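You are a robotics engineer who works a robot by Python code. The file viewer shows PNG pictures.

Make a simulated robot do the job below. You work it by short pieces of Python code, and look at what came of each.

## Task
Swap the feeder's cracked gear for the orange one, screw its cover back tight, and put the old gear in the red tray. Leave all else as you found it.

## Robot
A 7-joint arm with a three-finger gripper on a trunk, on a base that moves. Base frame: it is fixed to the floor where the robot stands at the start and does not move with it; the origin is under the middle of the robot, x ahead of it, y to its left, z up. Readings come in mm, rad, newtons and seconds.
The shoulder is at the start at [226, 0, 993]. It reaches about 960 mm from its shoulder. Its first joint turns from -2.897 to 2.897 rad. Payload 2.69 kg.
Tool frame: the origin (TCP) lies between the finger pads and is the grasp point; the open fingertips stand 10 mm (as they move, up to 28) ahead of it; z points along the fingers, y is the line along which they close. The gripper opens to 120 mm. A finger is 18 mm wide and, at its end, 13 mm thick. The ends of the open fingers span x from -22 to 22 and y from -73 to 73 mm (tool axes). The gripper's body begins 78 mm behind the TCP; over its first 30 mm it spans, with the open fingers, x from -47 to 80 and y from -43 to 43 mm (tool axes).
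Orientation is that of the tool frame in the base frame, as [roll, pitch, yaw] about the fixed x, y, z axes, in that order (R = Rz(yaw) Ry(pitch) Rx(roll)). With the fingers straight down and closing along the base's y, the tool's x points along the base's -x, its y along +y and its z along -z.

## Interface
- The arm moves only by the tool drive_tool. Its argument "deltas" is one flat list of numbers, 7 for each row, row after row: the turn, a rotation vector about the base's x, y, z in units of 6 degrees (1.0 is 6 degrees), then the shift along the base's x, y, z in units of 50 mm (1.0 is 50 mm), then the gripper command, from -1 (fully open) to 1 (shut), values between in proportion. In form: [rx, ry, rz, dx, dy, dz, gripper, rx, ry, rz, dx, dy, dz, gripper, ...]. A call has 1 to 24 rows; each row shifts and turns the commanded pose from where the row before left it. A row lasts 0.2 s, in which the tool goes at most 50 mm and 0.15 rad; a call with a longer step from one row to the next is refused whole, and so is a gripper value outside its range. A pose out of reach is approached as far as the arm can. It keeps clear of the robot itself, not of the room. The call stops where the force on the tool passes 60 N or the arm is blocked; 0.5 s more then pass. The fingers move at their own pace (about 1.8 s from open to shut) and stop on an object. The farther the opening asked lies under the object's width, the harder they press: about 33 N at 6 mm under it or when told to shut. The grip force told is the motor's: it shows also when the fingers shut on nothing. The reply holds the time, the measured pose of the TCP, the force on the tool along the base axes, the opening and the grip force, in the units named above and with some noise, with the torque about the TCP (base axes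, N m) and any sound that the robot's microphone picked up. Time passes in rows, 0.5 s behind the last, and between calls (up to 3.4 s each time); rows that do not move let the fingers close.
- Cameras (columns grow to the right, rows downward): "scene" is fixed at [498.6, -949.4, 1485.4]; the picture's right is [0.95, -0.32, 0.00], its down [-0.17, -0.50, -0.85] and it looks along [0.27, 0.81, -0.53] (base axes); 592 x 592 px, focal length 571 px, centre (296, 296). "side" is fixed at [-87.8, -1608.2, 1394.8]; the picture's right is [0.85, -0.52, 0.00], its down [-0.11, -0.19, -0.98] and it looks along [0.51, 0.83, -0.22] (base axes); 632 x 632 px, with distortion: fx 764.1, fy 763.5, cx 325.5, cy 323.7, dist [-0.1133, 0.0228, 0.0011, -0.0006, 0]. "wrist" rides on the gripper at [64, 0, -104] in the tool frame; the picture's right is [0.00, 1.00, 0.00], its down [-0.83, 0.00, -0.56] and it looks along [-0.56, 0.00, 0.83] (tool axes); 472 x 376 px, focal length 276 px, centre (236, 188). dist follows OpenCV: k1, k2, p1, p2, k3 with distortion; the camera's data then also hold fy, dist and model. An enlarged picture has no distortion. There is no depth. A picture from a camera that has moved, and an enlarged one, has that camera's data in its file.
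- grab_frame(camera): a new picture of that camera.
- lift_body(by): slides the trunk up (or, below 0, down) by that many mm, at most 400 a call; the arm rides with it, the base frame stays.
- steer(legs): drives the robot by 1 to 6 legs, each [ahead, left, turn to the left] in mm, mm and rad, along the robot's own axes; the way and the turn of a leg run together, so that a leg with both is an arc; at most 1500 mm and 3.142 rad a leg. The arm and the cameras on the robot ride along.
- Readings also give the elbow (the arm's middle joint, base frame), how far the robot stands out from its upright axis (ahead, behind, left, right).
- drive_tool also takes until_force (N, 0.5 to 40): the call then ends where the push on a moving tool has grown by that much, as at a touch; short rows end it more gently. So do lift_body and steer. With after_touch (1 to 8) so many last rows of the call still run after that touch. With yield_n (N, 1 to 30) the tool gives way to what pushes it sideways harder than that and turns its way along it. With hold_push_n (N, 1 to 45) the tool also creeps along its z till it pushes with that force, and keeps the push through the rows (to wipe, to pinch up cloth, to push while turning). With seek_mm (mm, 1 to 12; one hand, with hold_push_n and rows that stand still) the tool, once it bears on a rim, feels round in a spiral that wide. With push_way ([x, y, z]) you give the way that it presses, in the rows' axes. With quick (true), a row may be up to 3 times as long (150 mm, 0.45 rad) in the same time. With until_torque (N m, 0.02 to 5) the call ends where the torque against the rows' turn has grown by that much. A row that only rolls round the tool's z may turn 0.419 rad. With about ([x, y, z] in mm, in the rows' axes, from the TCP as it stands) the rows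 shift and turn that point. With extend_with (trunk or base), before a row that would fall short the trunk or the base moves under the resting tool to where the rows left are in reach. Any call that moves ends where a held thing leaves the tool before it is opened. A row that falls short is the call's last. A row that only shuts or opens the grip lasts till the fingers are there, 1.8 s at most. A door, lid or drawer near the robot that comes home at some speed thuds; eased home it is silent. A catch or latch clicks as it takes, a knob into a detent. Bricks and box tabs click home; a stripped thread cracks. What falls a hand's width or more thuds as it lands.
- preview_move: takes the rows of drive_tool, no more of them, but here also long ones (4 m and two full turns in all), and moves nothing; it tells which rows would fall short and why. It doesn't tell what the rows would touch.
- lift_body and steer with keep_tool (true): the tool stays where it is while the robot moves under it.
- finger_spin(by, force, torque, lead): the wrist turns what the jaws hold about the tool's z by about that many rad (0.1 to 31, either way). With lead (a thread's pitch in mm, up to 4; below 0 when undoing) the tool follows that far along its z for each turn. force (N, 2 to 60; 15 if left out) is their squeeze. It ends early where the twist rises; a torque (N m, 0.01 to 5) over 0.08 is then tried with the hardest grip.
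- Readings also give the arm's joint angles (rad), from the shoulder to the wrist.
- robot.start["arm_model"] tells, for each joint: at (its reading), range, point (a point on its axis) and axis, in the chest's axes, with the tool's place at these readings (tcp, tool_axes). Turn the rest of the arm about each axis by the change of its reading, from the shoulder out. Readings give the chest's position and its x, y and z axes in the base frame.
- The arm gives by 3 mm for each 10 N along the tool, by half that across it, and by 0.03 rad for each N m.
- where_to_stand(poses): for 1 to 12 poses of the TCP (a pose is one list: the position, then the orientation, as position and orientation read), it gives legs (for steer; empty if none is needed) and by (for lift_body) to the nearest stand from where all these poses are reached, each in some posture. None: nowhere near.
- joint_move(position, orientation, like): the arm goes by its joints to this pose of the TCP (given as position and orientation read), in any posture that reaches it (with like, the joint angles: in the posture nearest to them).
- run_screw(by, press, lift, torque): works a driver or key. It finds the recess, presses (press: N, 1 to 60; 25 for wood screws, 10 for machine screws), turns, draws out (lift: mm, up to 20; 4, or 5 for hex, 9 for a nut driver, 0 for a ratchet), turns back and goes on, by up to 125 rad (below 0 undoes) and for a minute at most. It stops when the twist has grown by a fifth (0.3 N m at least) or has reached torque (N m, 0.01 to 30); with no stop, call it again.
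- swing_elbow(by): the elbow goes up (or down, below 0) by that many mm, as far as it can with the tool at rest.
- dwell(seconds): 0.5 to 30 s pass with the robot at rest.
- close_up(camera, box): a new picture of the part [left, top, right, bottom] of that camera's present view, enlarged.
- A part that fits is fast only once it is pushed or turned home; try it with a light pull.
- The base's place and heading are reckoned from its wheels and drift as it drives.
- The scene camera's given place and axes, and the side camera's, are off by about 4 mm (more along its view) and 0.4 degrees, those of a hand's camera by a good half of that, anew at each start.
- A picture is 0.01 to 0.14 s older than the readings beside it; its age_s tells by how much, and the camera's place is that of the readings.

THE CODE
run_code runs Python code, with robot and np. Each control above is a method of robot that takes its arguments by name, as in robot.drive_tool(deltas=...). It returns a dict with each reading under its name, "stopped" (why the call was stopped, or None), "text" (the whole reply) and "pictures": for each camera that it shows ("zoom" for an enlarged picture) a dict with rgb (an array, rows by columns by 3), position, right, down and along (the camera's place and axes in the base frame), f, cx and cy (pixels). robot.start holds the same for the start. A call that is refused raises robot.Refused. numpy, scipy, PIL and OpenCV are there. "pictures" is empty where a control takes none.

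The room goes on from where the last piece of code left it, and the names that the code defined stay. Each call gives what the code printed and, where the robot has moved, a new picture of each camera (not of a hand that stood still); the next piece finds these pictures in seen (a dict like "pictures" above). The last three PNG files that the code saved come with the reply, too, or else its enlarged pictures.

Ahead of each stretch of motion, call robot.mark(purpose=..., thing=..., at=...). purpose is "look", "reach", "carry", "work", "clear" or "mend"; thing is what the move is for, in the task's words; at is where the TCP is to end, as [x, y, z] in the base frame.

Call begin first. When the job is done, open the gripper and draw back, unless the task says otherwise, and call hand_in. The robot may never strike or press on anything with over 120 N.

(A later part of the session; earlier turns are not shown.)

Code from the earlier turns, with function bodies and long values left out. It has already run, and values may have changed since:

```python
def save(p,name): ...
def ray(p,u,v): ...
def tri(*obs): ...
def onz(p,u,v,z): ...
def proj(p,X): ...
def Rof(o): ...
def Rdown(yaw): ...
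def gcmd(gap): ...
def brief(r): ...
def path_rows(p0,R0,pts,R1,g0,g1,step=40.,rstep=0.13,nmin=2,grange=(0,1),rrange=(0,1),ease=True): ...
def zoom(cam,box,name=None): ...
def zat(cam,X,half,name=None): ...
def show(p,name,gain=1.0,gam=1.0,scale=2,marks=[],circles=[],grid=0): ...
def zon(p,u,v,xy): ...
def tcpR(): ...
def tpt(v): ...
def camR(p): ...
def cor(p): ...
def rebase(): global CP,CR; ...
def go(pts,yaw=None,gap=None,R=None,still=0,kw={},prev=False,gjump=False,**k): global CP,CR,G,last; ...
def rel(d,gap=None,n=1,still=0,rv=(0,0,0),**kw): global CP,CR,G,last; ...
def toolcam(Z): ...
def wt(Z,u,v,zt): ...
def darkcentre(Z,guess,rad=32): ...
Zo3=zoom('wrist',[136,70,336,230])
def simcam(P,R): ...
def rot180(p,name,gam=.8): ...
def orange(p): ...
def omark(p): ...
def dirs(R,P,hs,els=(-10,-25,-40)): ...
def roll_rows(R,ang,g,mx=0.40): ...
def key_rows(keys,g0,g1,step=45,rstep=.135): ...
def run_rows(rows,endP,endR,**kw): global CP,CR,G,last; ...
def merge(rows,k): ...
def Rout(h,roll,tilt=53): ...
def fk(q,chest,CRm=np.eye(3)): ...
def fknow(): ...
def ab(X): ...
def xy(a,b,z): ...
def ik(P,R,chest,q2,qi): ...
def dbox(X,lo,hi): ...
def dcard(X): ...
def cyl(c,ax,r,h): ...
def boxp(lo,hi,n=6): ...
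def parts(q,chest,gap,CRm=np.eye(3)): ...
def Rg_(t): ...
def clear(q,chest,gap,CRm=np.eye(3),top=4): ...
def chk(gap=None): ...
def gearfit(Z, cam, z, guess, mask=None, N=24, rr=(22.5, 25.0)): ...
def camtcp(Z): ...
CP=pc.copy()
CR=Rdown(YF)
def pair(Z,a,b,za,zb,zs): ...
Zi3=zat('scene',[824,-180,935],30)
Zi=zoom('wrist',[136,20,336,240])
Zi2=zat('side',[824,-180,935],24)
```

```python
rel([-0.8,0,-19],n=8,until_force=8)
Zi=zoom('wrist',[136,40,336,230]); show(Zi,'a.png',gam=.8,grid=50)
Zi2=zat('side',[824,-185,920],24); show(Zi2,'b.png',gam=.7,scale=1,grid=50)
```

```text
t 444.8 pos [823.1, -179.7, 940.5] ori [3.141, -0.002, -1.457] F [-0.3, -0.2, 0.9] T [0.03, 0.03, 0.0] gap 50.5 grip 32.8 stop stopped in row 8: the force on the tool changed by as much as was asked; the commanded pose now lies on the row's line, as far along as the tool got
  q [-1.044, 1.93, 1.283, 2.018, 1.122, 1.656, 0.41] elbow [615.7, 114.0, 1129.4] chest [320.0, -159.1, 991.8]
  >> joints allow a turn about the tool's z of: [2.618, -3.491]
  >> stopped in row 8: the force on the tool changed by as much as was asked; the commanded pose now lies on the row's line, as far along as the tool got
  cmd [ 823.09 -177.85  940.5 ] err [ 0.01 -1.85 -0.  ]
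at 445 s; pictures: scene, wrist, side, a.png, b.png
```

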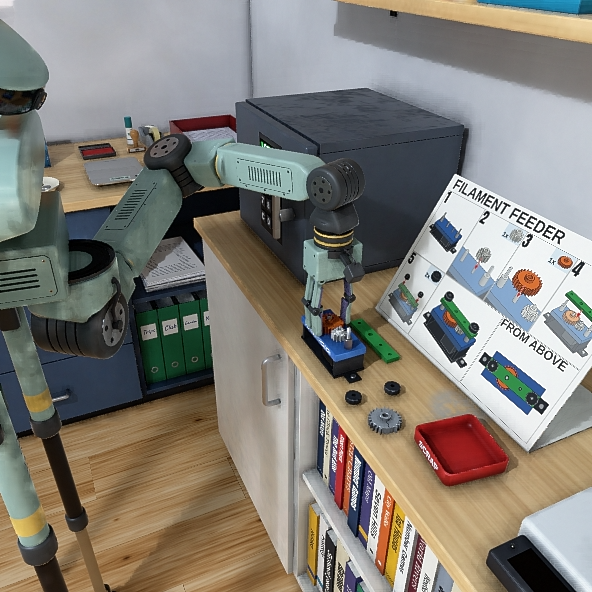

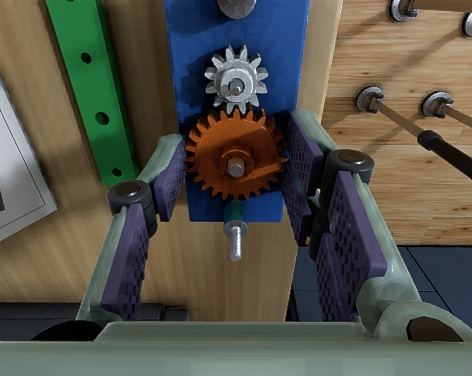

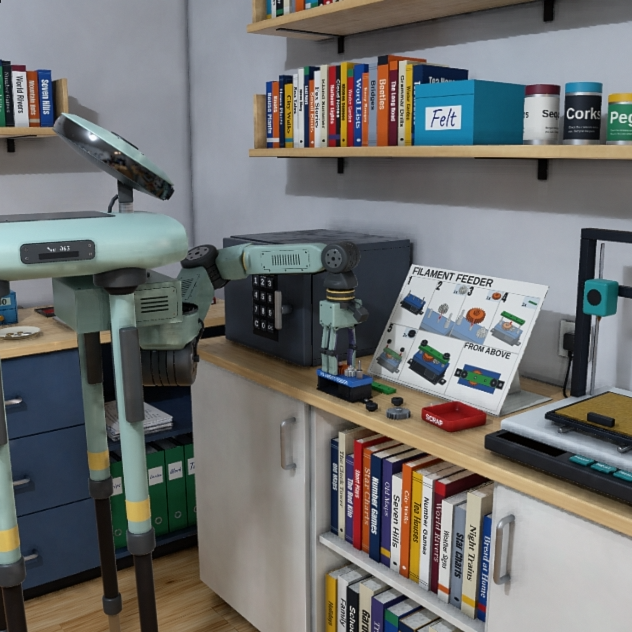

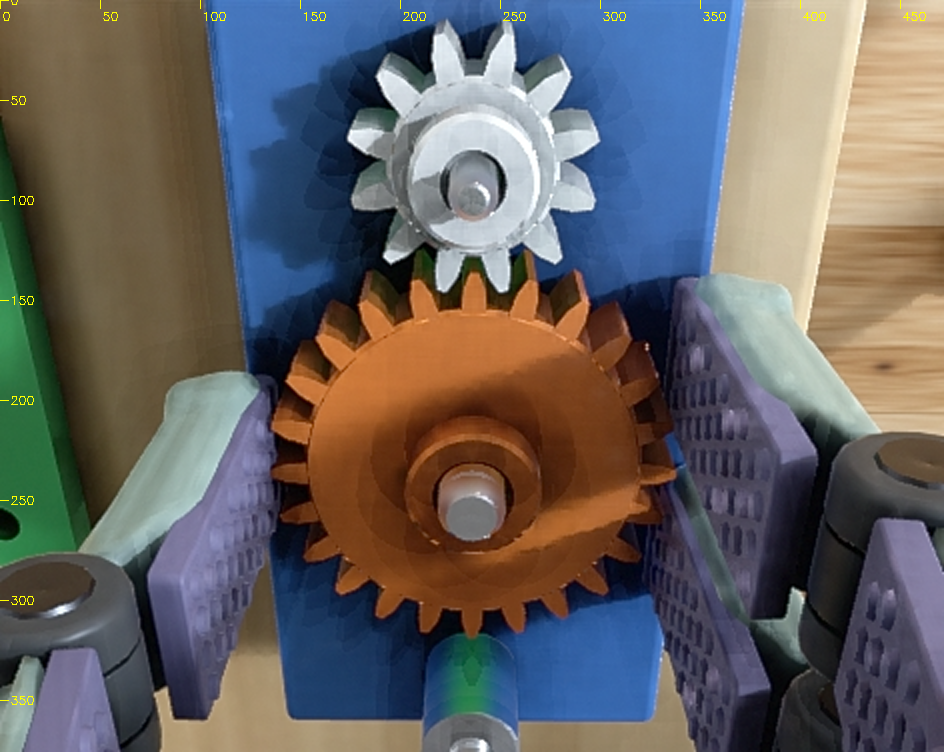

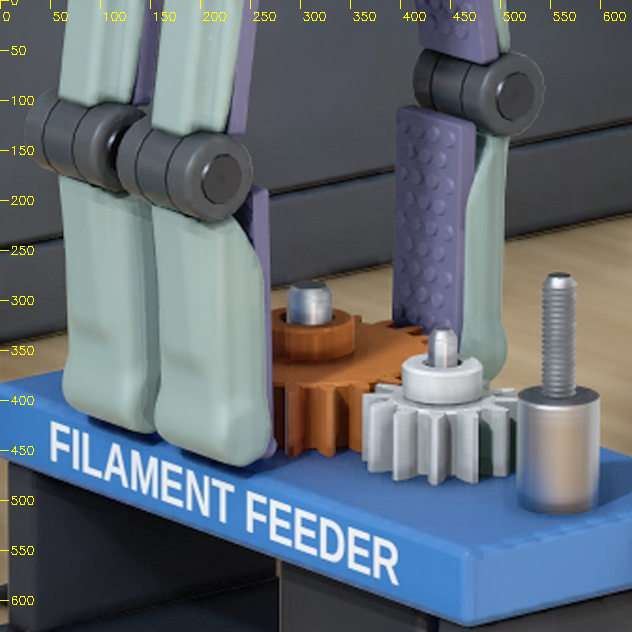

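```python
GS=(CP.copy(),CR)
Zv=zoom('wrist',[20,0,240,200]); W=robot.grab_frame(camera='wrist')['pictures']['wrist']; pc,Rc=camtcp(W)
H=[onz(cor(W),*uv,868) for uv in [(86,59),(101.5,119),(117,172)]]; print(H,pc,np.arctan2(*(H[0]-H[2])[1::-1]))
robot.mark(purpose='clear',thing='orange gear',at=CP.tolist())
rel([0,0,0],gap=60)
robot.mark(purpose='reach',thing='cover',at=[911.3,-182.9,891])
go([[823.1,-177.9,985],[911.3,-182.9,985],[911.3,-182.9,892]],gap=38,step=28,grange=(.3,.6))
Zk4=zoom('wrist',[116,10,356,300]); show(Zk4,'a.png',gam=.7,grid=50)
Zi2=zat('side',[824,-185,920],24); show(Zi2,'b.png',gam=.7,scale=1,grid=50)
show(zat('scene',[912,-183,880],40),'c.png',gam=.7,scale=1,grid=50)
```

```text
[array([ 916.44, -207.43,  868.  ]), array([ 912.74, -170.74,  868.  ]), array([ 907.25, -129.96,  868.  ])] [ 822.91 -179.16  940.39] -1.4526965773681753
t 445.4 pos [822.9, -179.5, 941.0] ori [3.141, -0.002, -1.457] F [0.0, -0.2, -0.7] T [0.05, -0.01, 0.02] gap 59.6 grip 0.0 stop None
  q [-1.045, 1.93, 1.283, 2.016, 1.124, 1.658, 0.414] elbow [615.7, 114.0, 1129.4] chest [320.0, -159.1, 991.8]
  >> mean force: [-0.07, -0.1, 0.12]
  >> joints allow a turn about the tool's z of: [2.618, -3.491]
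  cmd [ 823.09 -177.85  940.5 ] err [-0.19 -1.65  0.5 ]
t 447.7 pos [911.7, -185.2, 891.9] ori [3.139, -0.002, -1.457] F [-1.1, -0.5, 0.1] T [-0.03, -0.02, 0.02] gap 38.5 grip 0.2 stop None
  q [-0.869, 1.859, 1.459, 1.77, 1.265, 1.618, 0.532] elbow [669.0, 81.7, 1099.6] chest [320.0, -159.1, 991.9]
  >> joints allow a turn about the tool's z of: [2.443, -3.665]
  cmd [ 911.3 -182.9  892. ] err [ 0.4 -2.3 -0.1] tilt [-2.29  2.34 -4.  ]
at 448 s; pictures: scene, wrist, side, a.png, b.png, c.png
```

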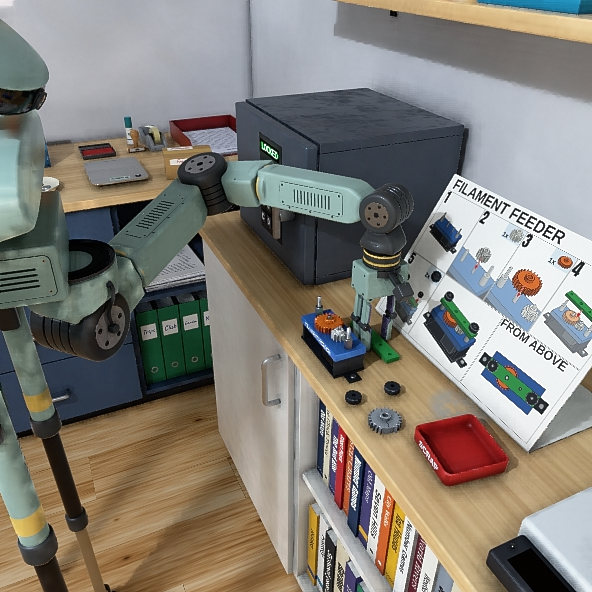

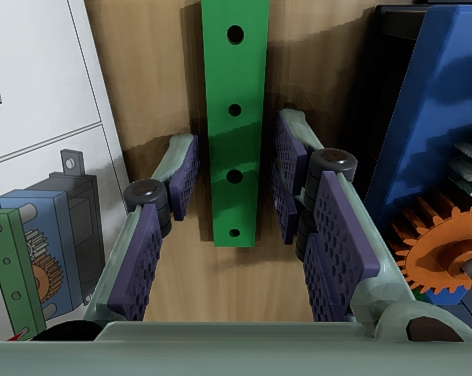

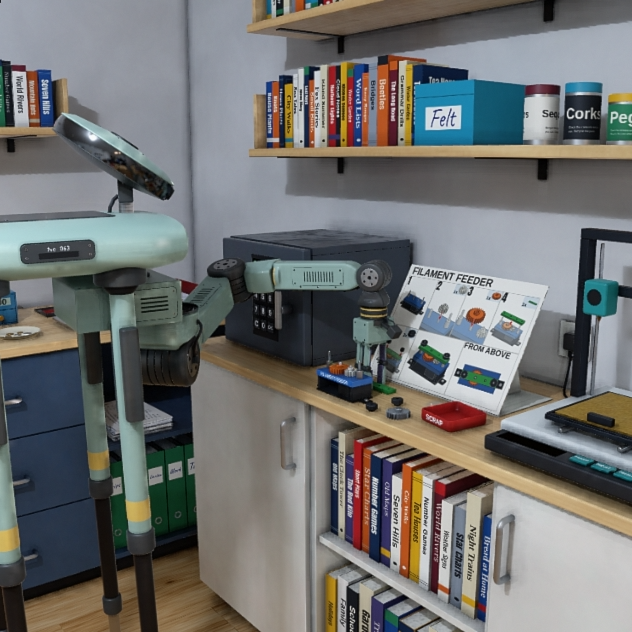

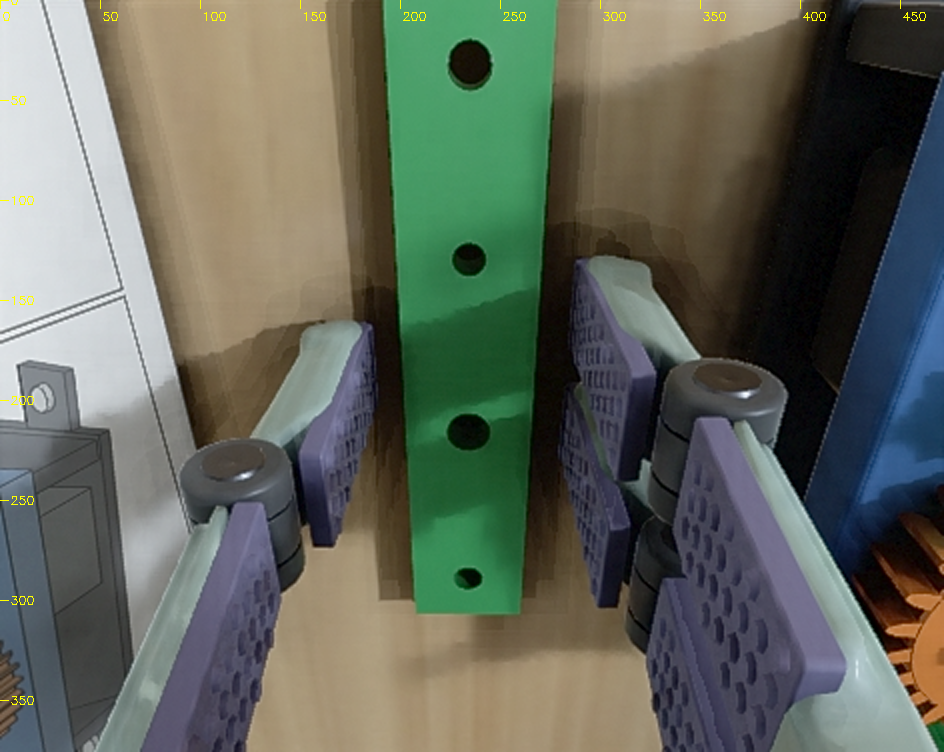

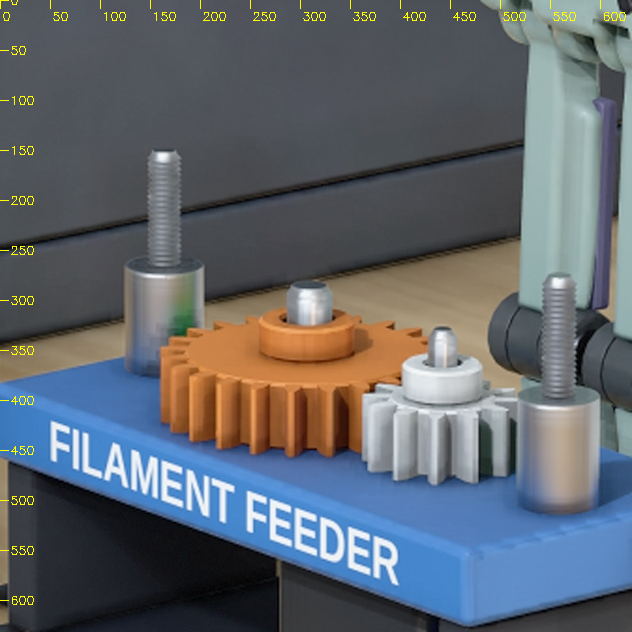

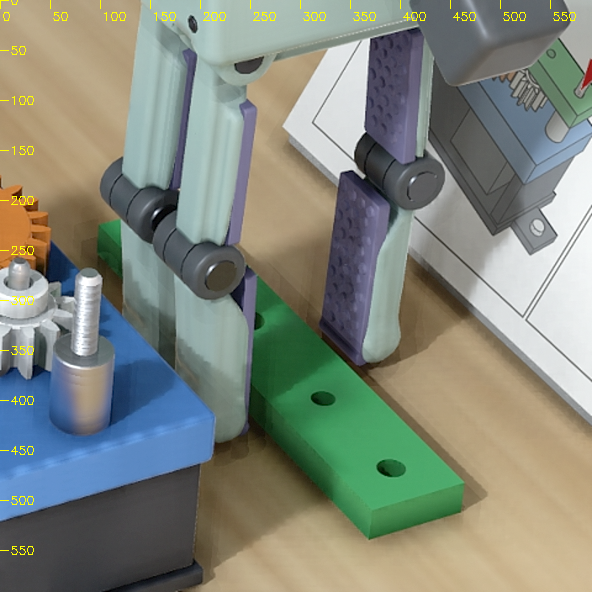

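```python
rel([0,0,-0.5],gap=30); rel([0,0,0],gap=18)
robot.mark(purpose='carry',thing='cover',at=[824.3,-191.9,960])
go([[911.3,-182.9,998],[824.3,-191.9,998],[824.3,-191.9,987]],step=24)
Zk5=zoom('wrist',[116,10,356,300]); show(Zk5,'a.png',gam=.7,grid=50)
Zk6=zoom('wrist',[196,4,276,68]); show(Zk6,'c.png',gam=.7,grid=50)
Zk7=zat('side',[826,-192,940],30); show(Zk7,'b.png',gam=.6,scale=2,grid=50)
```

```text
t 448.2 pos [911.6, -185.2, 891.7] ori [3.139, -0.002, -1.457] F [-0.1, -0.3, -0.1] T [-0.03, 0.0, 0.02] gap 29.6 grip 0.1 stop None
  q [-0.871, 1.859, 1.459, 1.77, 1.265, 1.618, 0.532] elbow [669.0, 81.7, 1099.6] chest [320.0, -159.1, 991.8]
  >> joints allow a turn about the tool's z of: [2.443, -3.665]
  cmd [ 911.3 -182.9  891.5] err [ 0.3 -2.3  0.2]
t 449.0 pos [911.6, -185.2, 891.9] ori [3.139, -0.002, -1.457] F [-1.0, -0.6, 0.3] T [-0.06, -0.03, -0.02] gap 26.0 grip 26.7 stop None
  q [-0.871, 1.859, 1.459, 1.77, 1.265, 1.618, 0.532] elbow [669.0, 81.7, 1099.6] chest [320.0, -159.1, 991.9]
  >> mean force: [0.19, 0.18, 0.41]
  >> joints allow a turn about the tool's z of: [2.443, -3.665]
  cmd [ 911.3 -182.9  891.5] err [ 0.3 -2.3  0.4]
t 451.4 pos [824.2, -194.3, 985.0] ori [3.139, -0.002, -1.457] F [0.8, -0.8, -0.3] T [-0.02, 0.0, 0.03] gap 26.0 grip 26.6 stop None
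  q [-1.004, 1.986, 1.213, 1.939, 1.049, 1.723, 0.403] elbow [622.5, 98.6, 1148.4] chest [320.1, -159.0, 991.8]
  >> joints allow a turn about the tool's z of: [2.618, -3.491]
  cmd [ 824.3 -191.9  987. ] err [-0.1 -2.4 -2. ] tilt [-2.29  2.34 -4.  ]
at 451 s; pictures: scene, wrist, side, a.png, c.png, b.png
```

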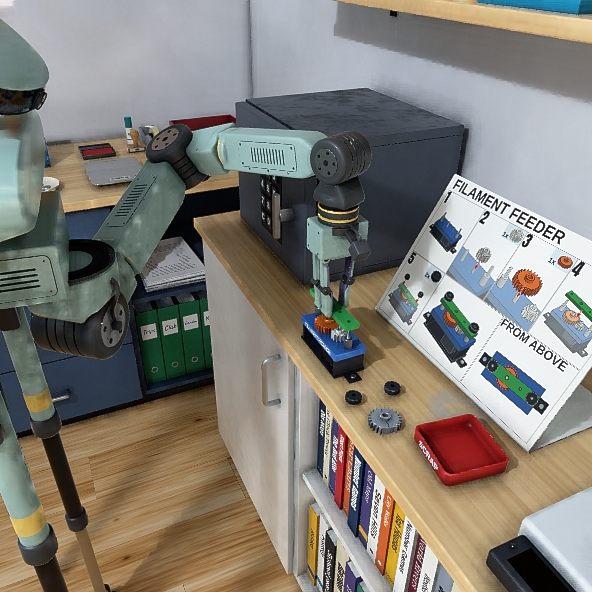

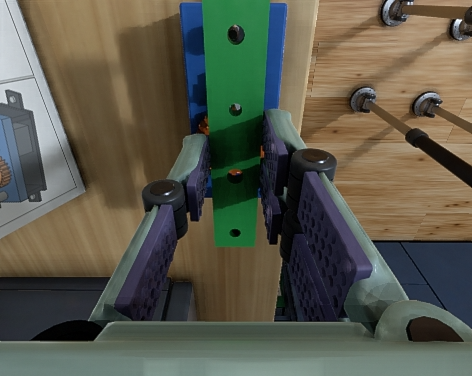

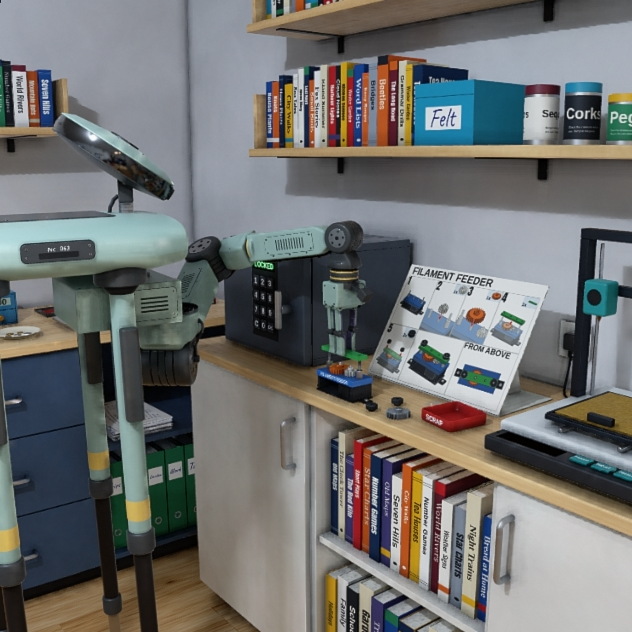

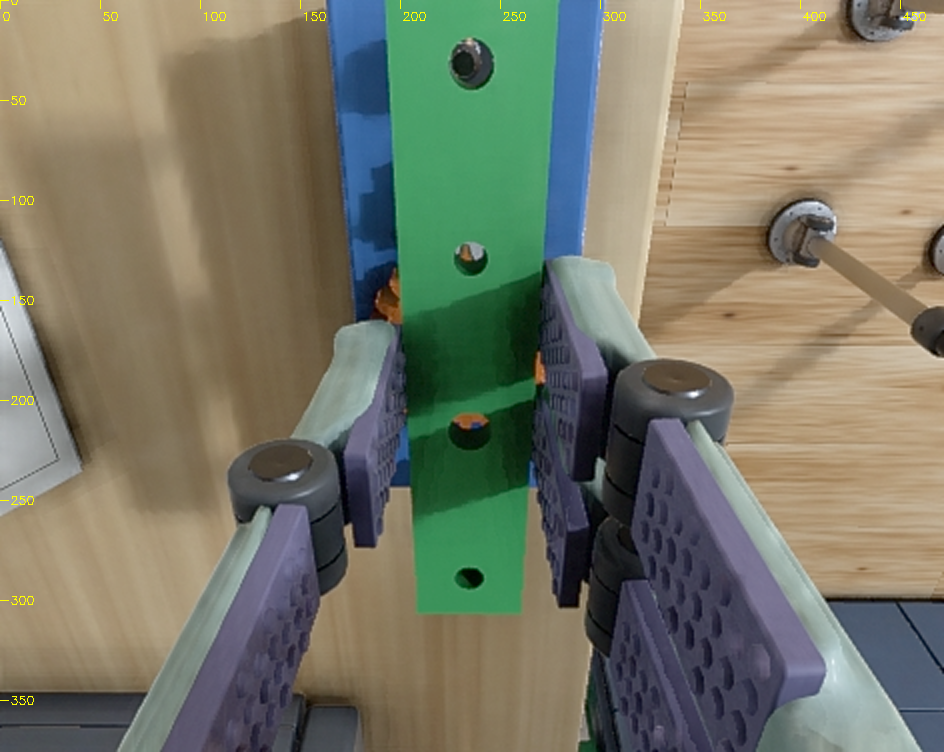

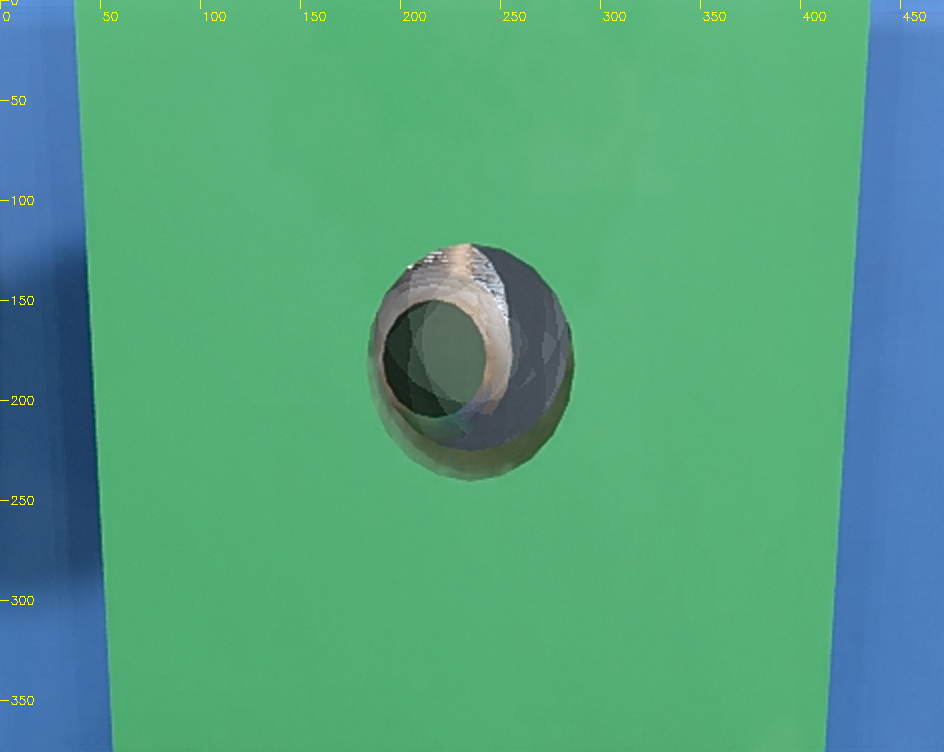

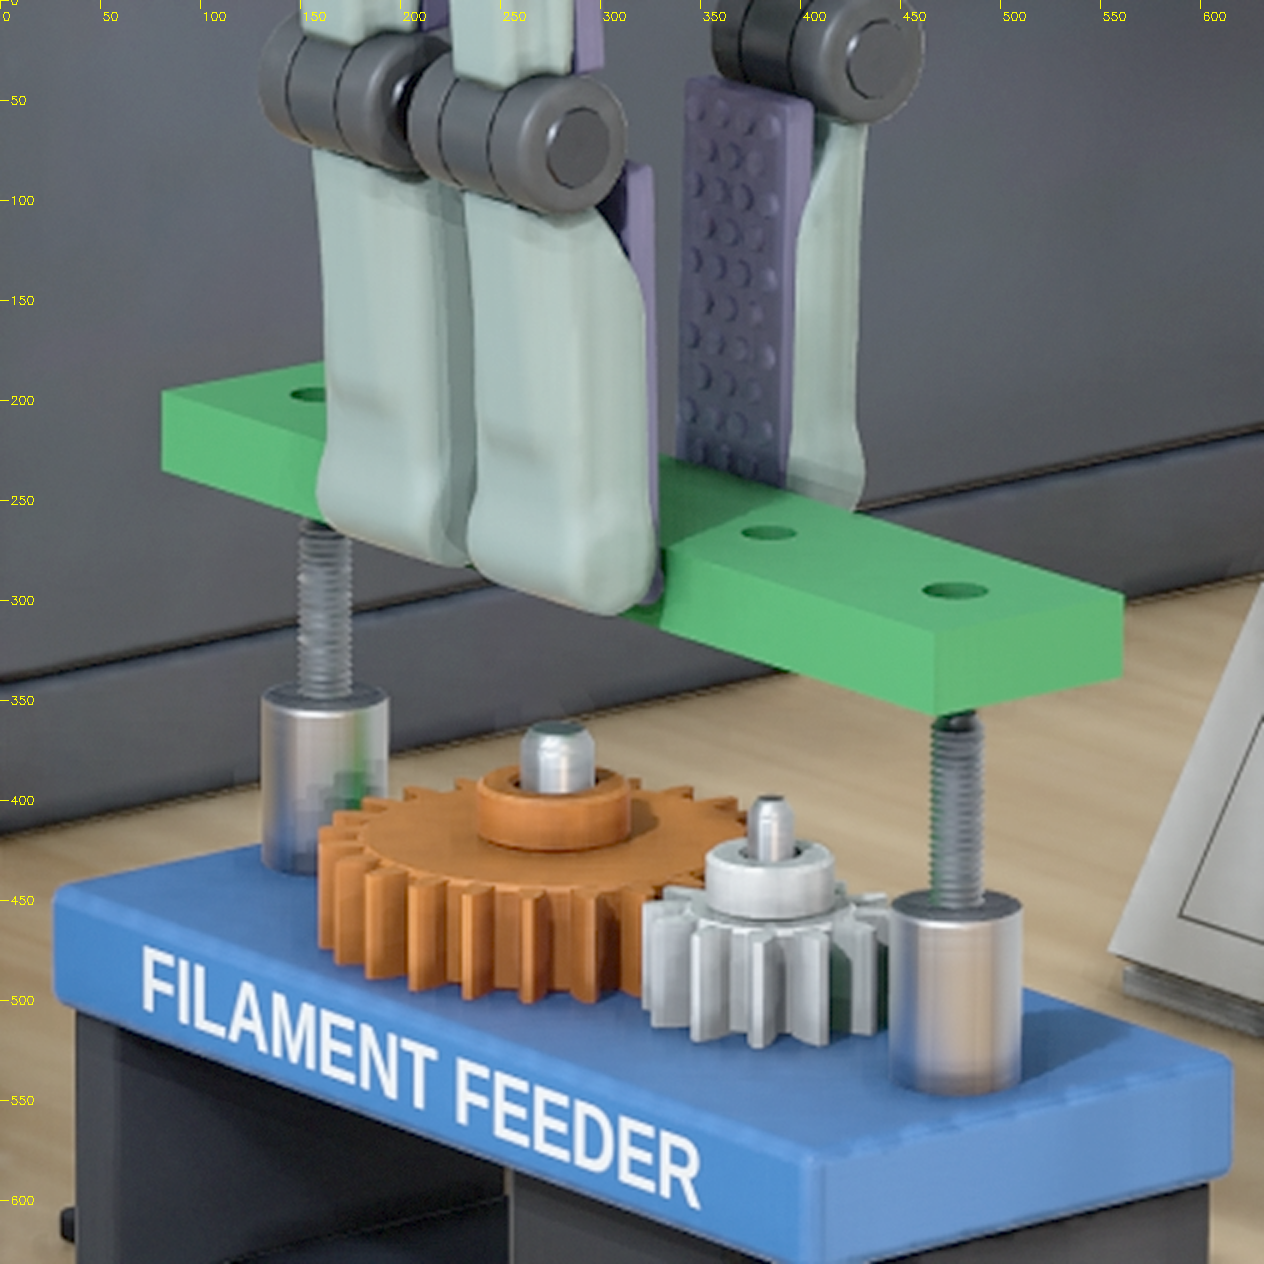

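```python
rel([1.1,1.2,-0.8],n=2,rv=[0,0,-0.003])
Zk6=zoom('wrist',[196,4,276,68]); show(Zk6,'c.png',gam=.7,grid=50,scale=1)
robot.mark(purpose='work',thing='cover',at=[825.4,-190.7,960])
rel([0,0,-12],n=5,until_force=6)
Zk5=zoom('wrist',[116,10,356,300]); show(Zk5,'a.png',gam=.7,grid=50)
Zk7=zat('side',[826,-192,940],30); show(Zk7,'b.png',gam=.6,scale=1,grid=50)
```

```text
t 452.1 pos [825.7, -192.6, 984.0] ori [3.139, -0.002, -1.457] F [-0.1, -1.2, -0.7] T [0.01, -0.04, 0.03] gap 26.0 grip 26.2 stop None
  q [-1.004, 1.983, 1.218, 1.932, 1.054, 1.724, 0.412] elbow [623.3, 97.9, 1148.5] chest [320.1, -159.1, 991.8]
  >> joints allow a turn about the tool's z of: [2.618, -3.491]
  cmd [ 825.4 -190.7  986.2] err [ 0.3 -1.9 -2.2]
t 453.5 pos [826.8, -191.6, 980.6] ori [3.139, -0.002, -1.457] F [-0.5, -0.8, 0.5] T [-0.01, -0.01, -0.03] gap 26.0 grip 26.4 stop stopped in row 4: the force on the tool changed by as much as was asked; the commanded pose now lies on the row's line, as far along as the tool got
  q [-1.004, 1.977, 1.225, 1.937, 1.061, 1.719, 0.412] elbow [624.0, 96.0, 1144.9] chest [320.0, -159.1, 991.8]
  >> joints allow a turn about the tool's z of: [2.618, -3.491]
  >> stopped in row 4: the force on the tool changed by as much as was asked; the commanded pose now lies on the row's line, as far along as the tool got
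  cmd [ 825.4 -190.7  980.6] err [ 1.4 -0.9  0. ]
at 453 s; pictures: scene, wrist, side, c.png, a.png, b.png
```

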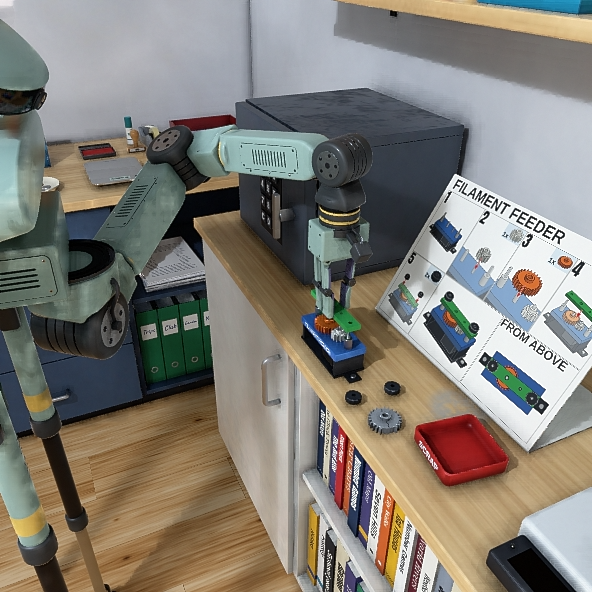

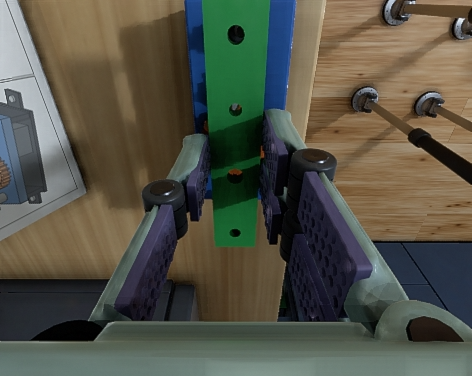

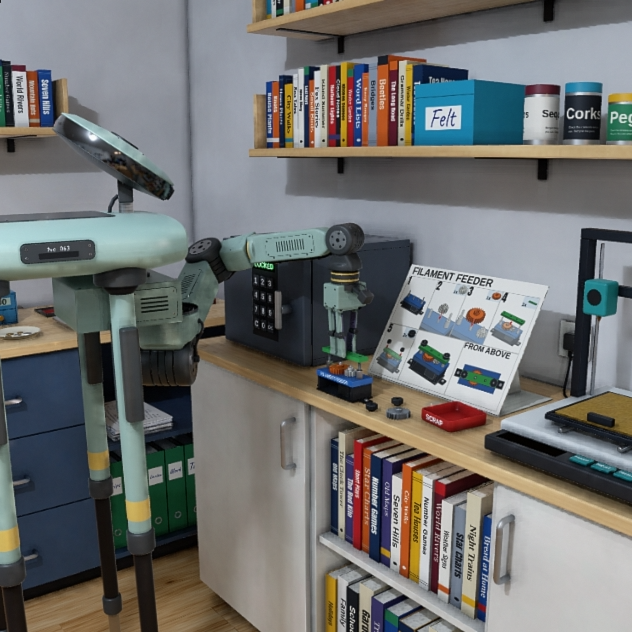

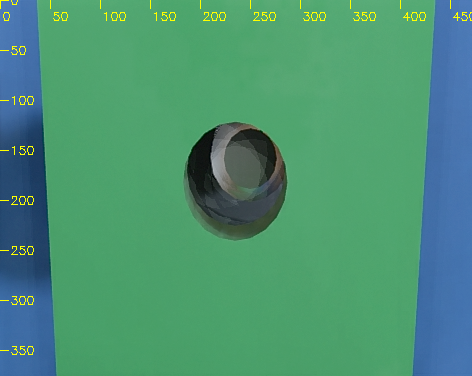

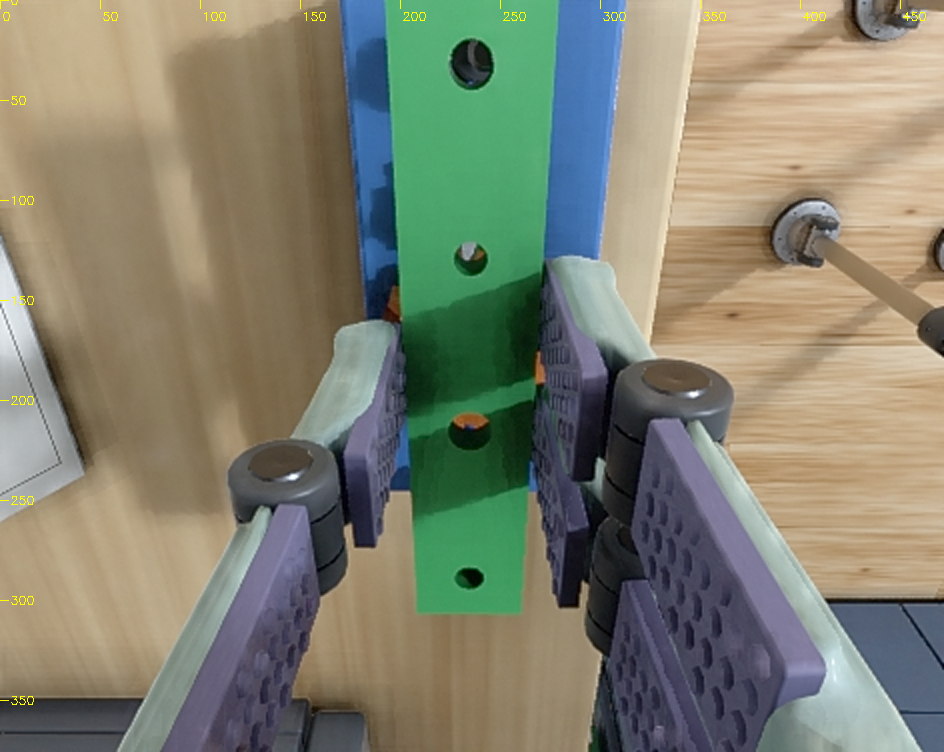

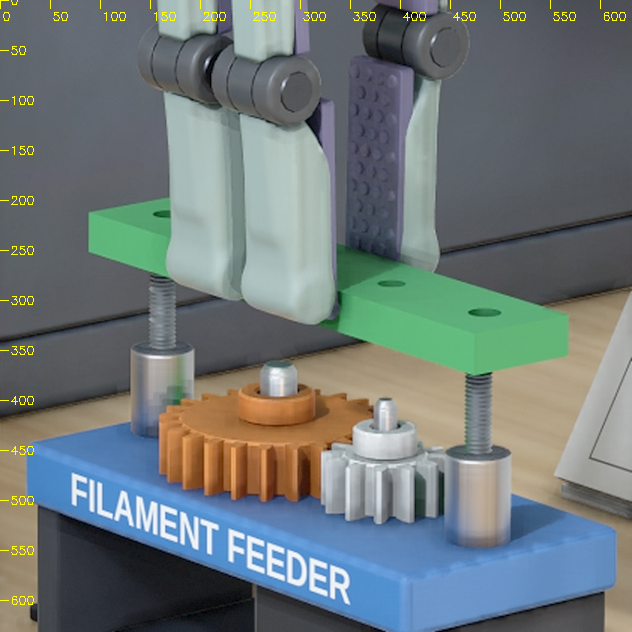

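```python
Zk6=zoom('wrist',[196,4,276,68]); show(Zk6,'c.png',gam=.5,grid=50)
show(zat('scene',[826,-192,945],36),'b.png',gam=.6,scale=2,grid=50)
```

```text
at 453 s; pictures: c.png, b.png
```

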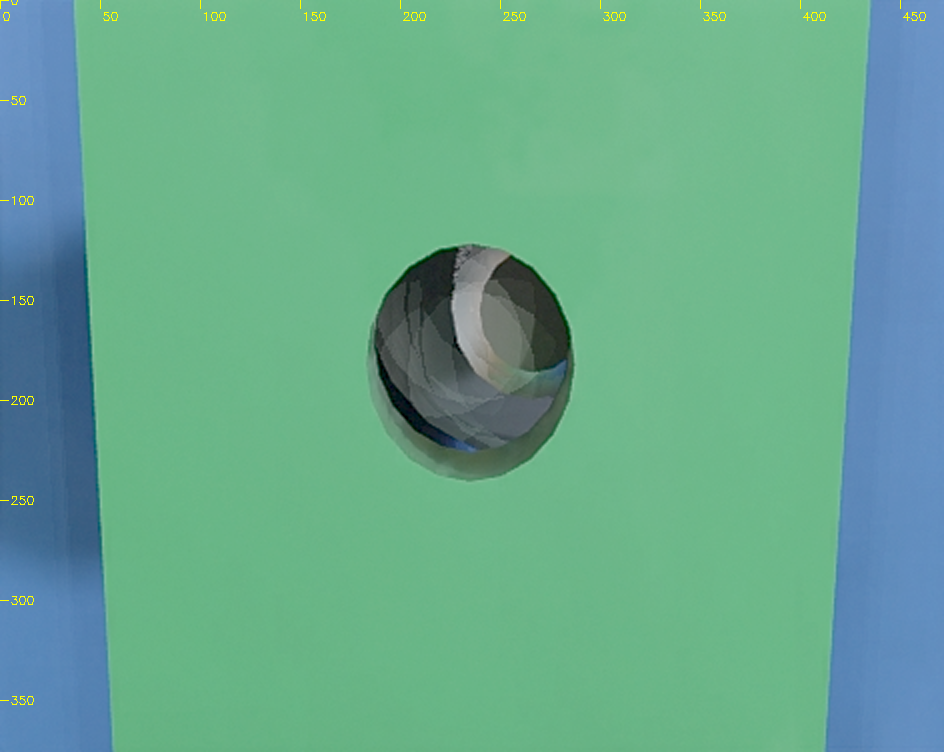

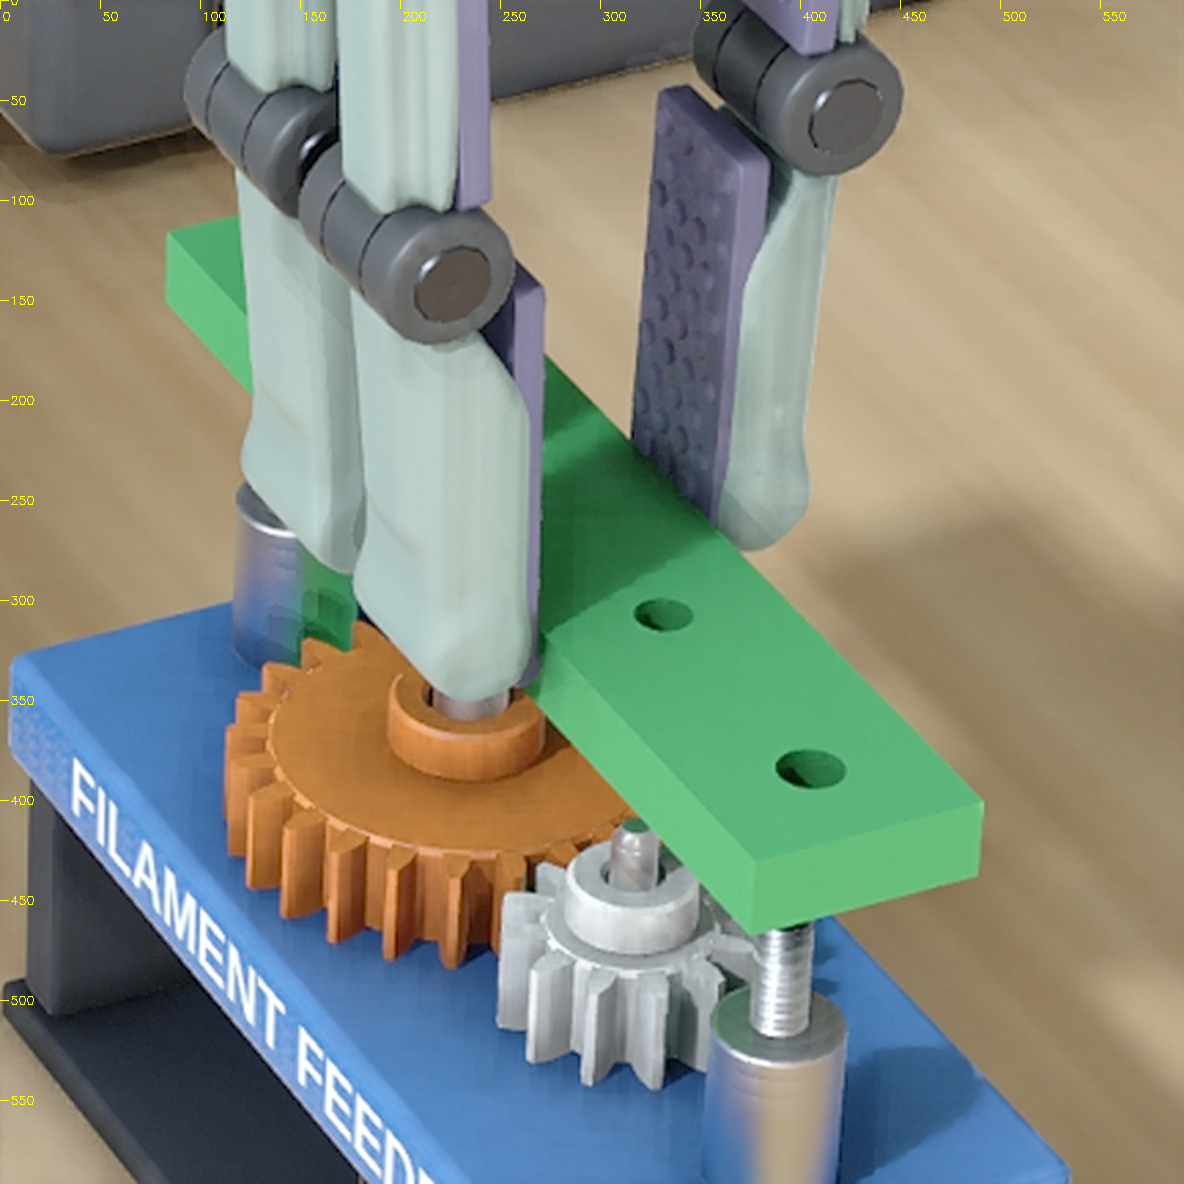

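```python
rel([-1.8,-1.0,0.4],n=2)
Zk6=zoom('wrist',[196,4,276,68]); show(Zk6,'c.png',gam=.5,grid=50)
Zk7=zat('side',[826,-192,940],30); show(Zk7,'b.png',gam=.6,scale=2,grid=50)
```

```text
t 454.1 pos [824.7, -194.3, 981.0] ori [3.139, -0.002, -1.457] F [0.7, 0.5, -0.5] T [0.03, -0.01, 0.0] gap 26.0 grip 27.0 stop None
  q [-1.004, 1.979, 1.222, 1.943, 1.058, 1.717, 0.403] elbow [623.9, 99.6, 1145.4] chest [320.1, -159.1, 991.8]
  >> joints allow a turn about the tool's z of: [2.618, -3.491]
  cmd [ 823.6 -191.7  981. ] err [ 1.1 -2.6  0. ]
at 454 s; pictures: scene, wrist, side, c.png, b.png
```

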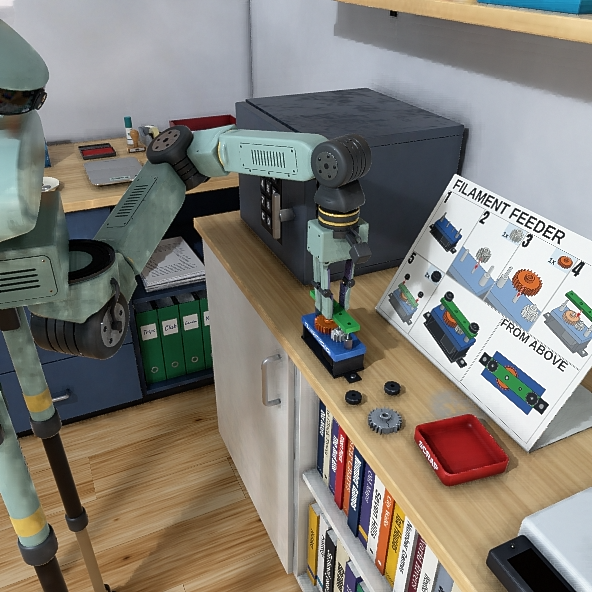

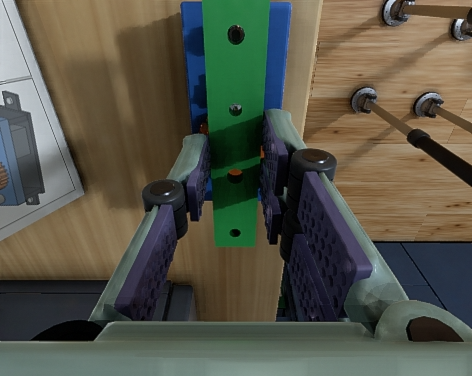

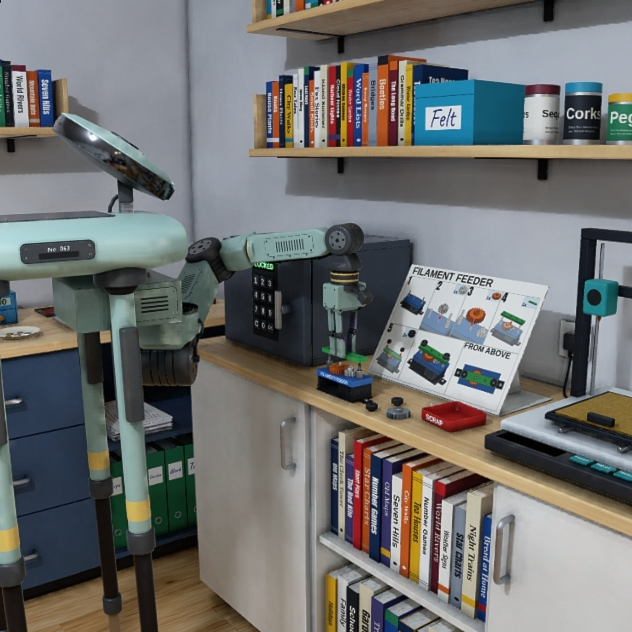

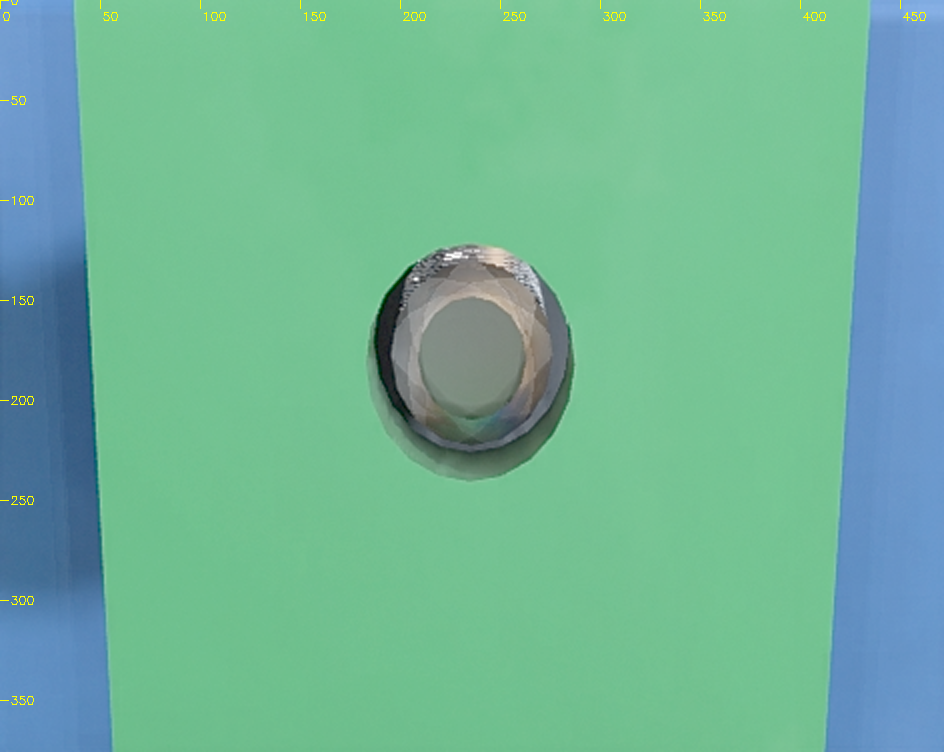

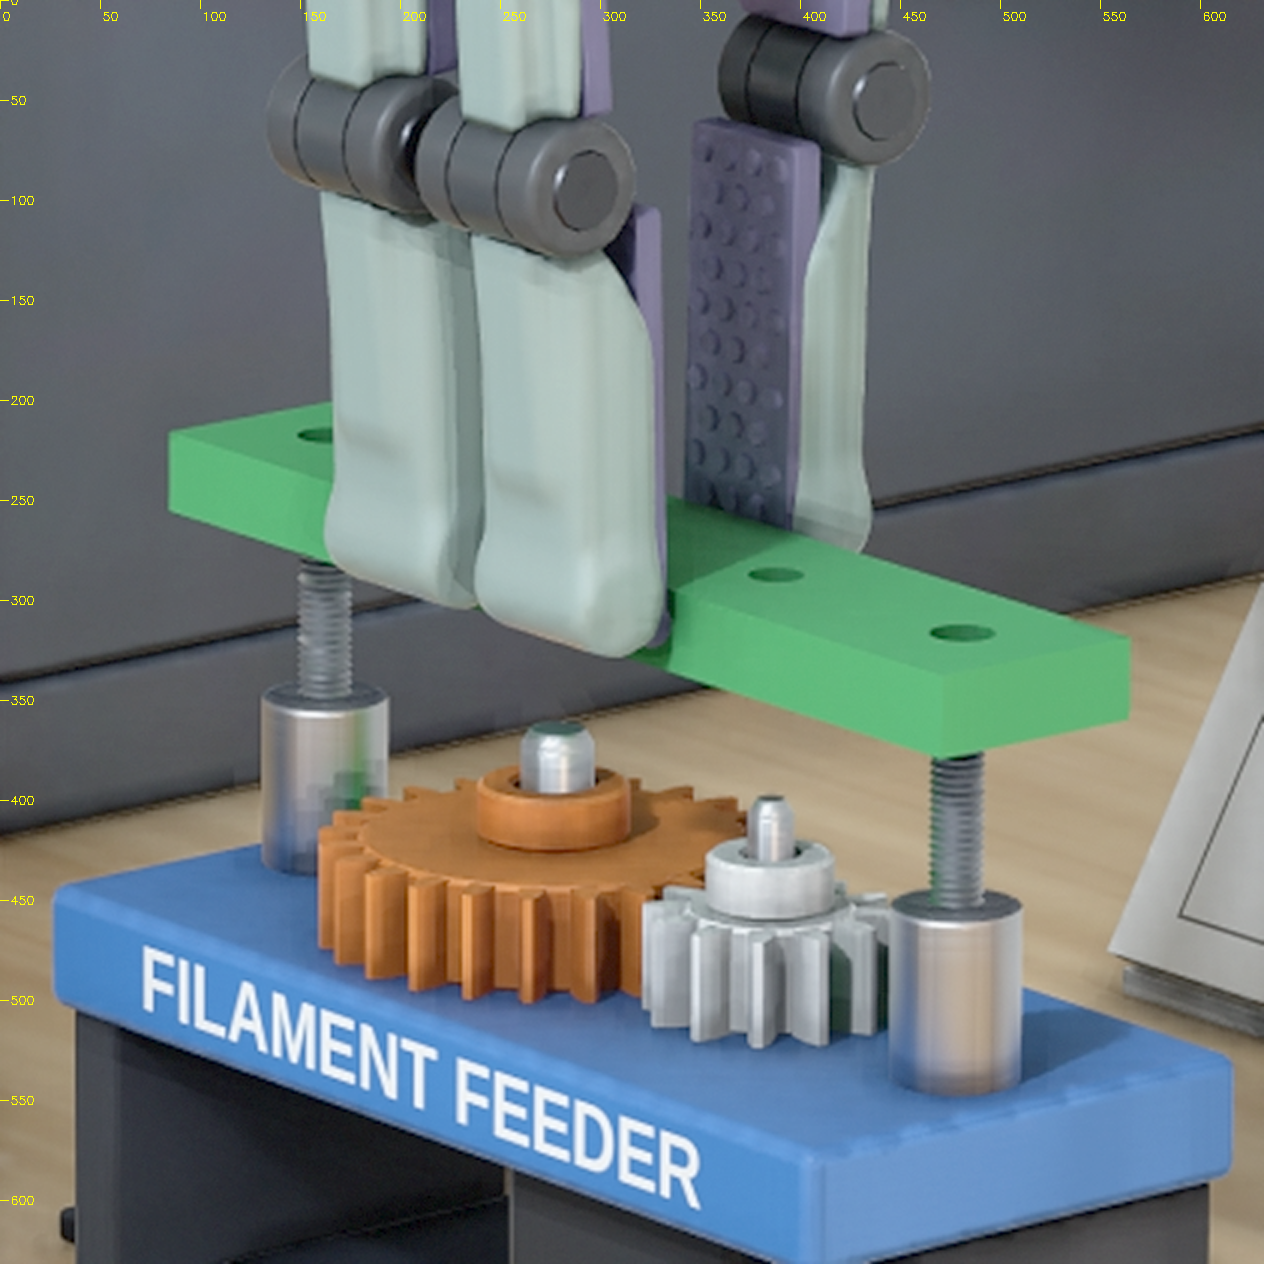

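```python
robot.mark(purpose='work',thing='cover',at=[823.6,-191.5,960])
rel([0,0.3,-26],n=10,until_force=10)
Zk5=zoom('wrist',[116,10,356,300]); show(Zk5,'a.png',gam=.7,grid=50)
Zk7=zat('side',[826,-192,940],30); show(Zk7,'b.png',gam=.6,scale=1,grid=50)
```

```text
t 456.8 pos [825.5, -193.3, 961.2] ori [3.139, -0.002, -1.457] F [0.6, 0.1, -0.1] T [0.02, -0.02, 0.0] gap 26.0 grip 25.9 stop stopped in row 10: the force on the tool changed by as much as was asked; the commanded pose now lies on the row's line, as far along as the tool got
  q [-1.007, 1.955, 1.255, 1.977, 1.091, 1.686, 0.394] elbow [624.9, 101.3, 1137.8] chest [320.0, -159.1, 991.7]
  >> joints allow a turn about the tool's z of: [2.618, -3.491]
  >> stopped in row 10: the force on the tool changed by as much as was asked; the commanded pose now lies on the row's line, as far along as the tool got
  cmd [ 823.6  -191.47  961.22] err [ 1.9  -1.83 -0.02]
at 457 s; pictures: scene, wrist, side, a.png, b.png
```

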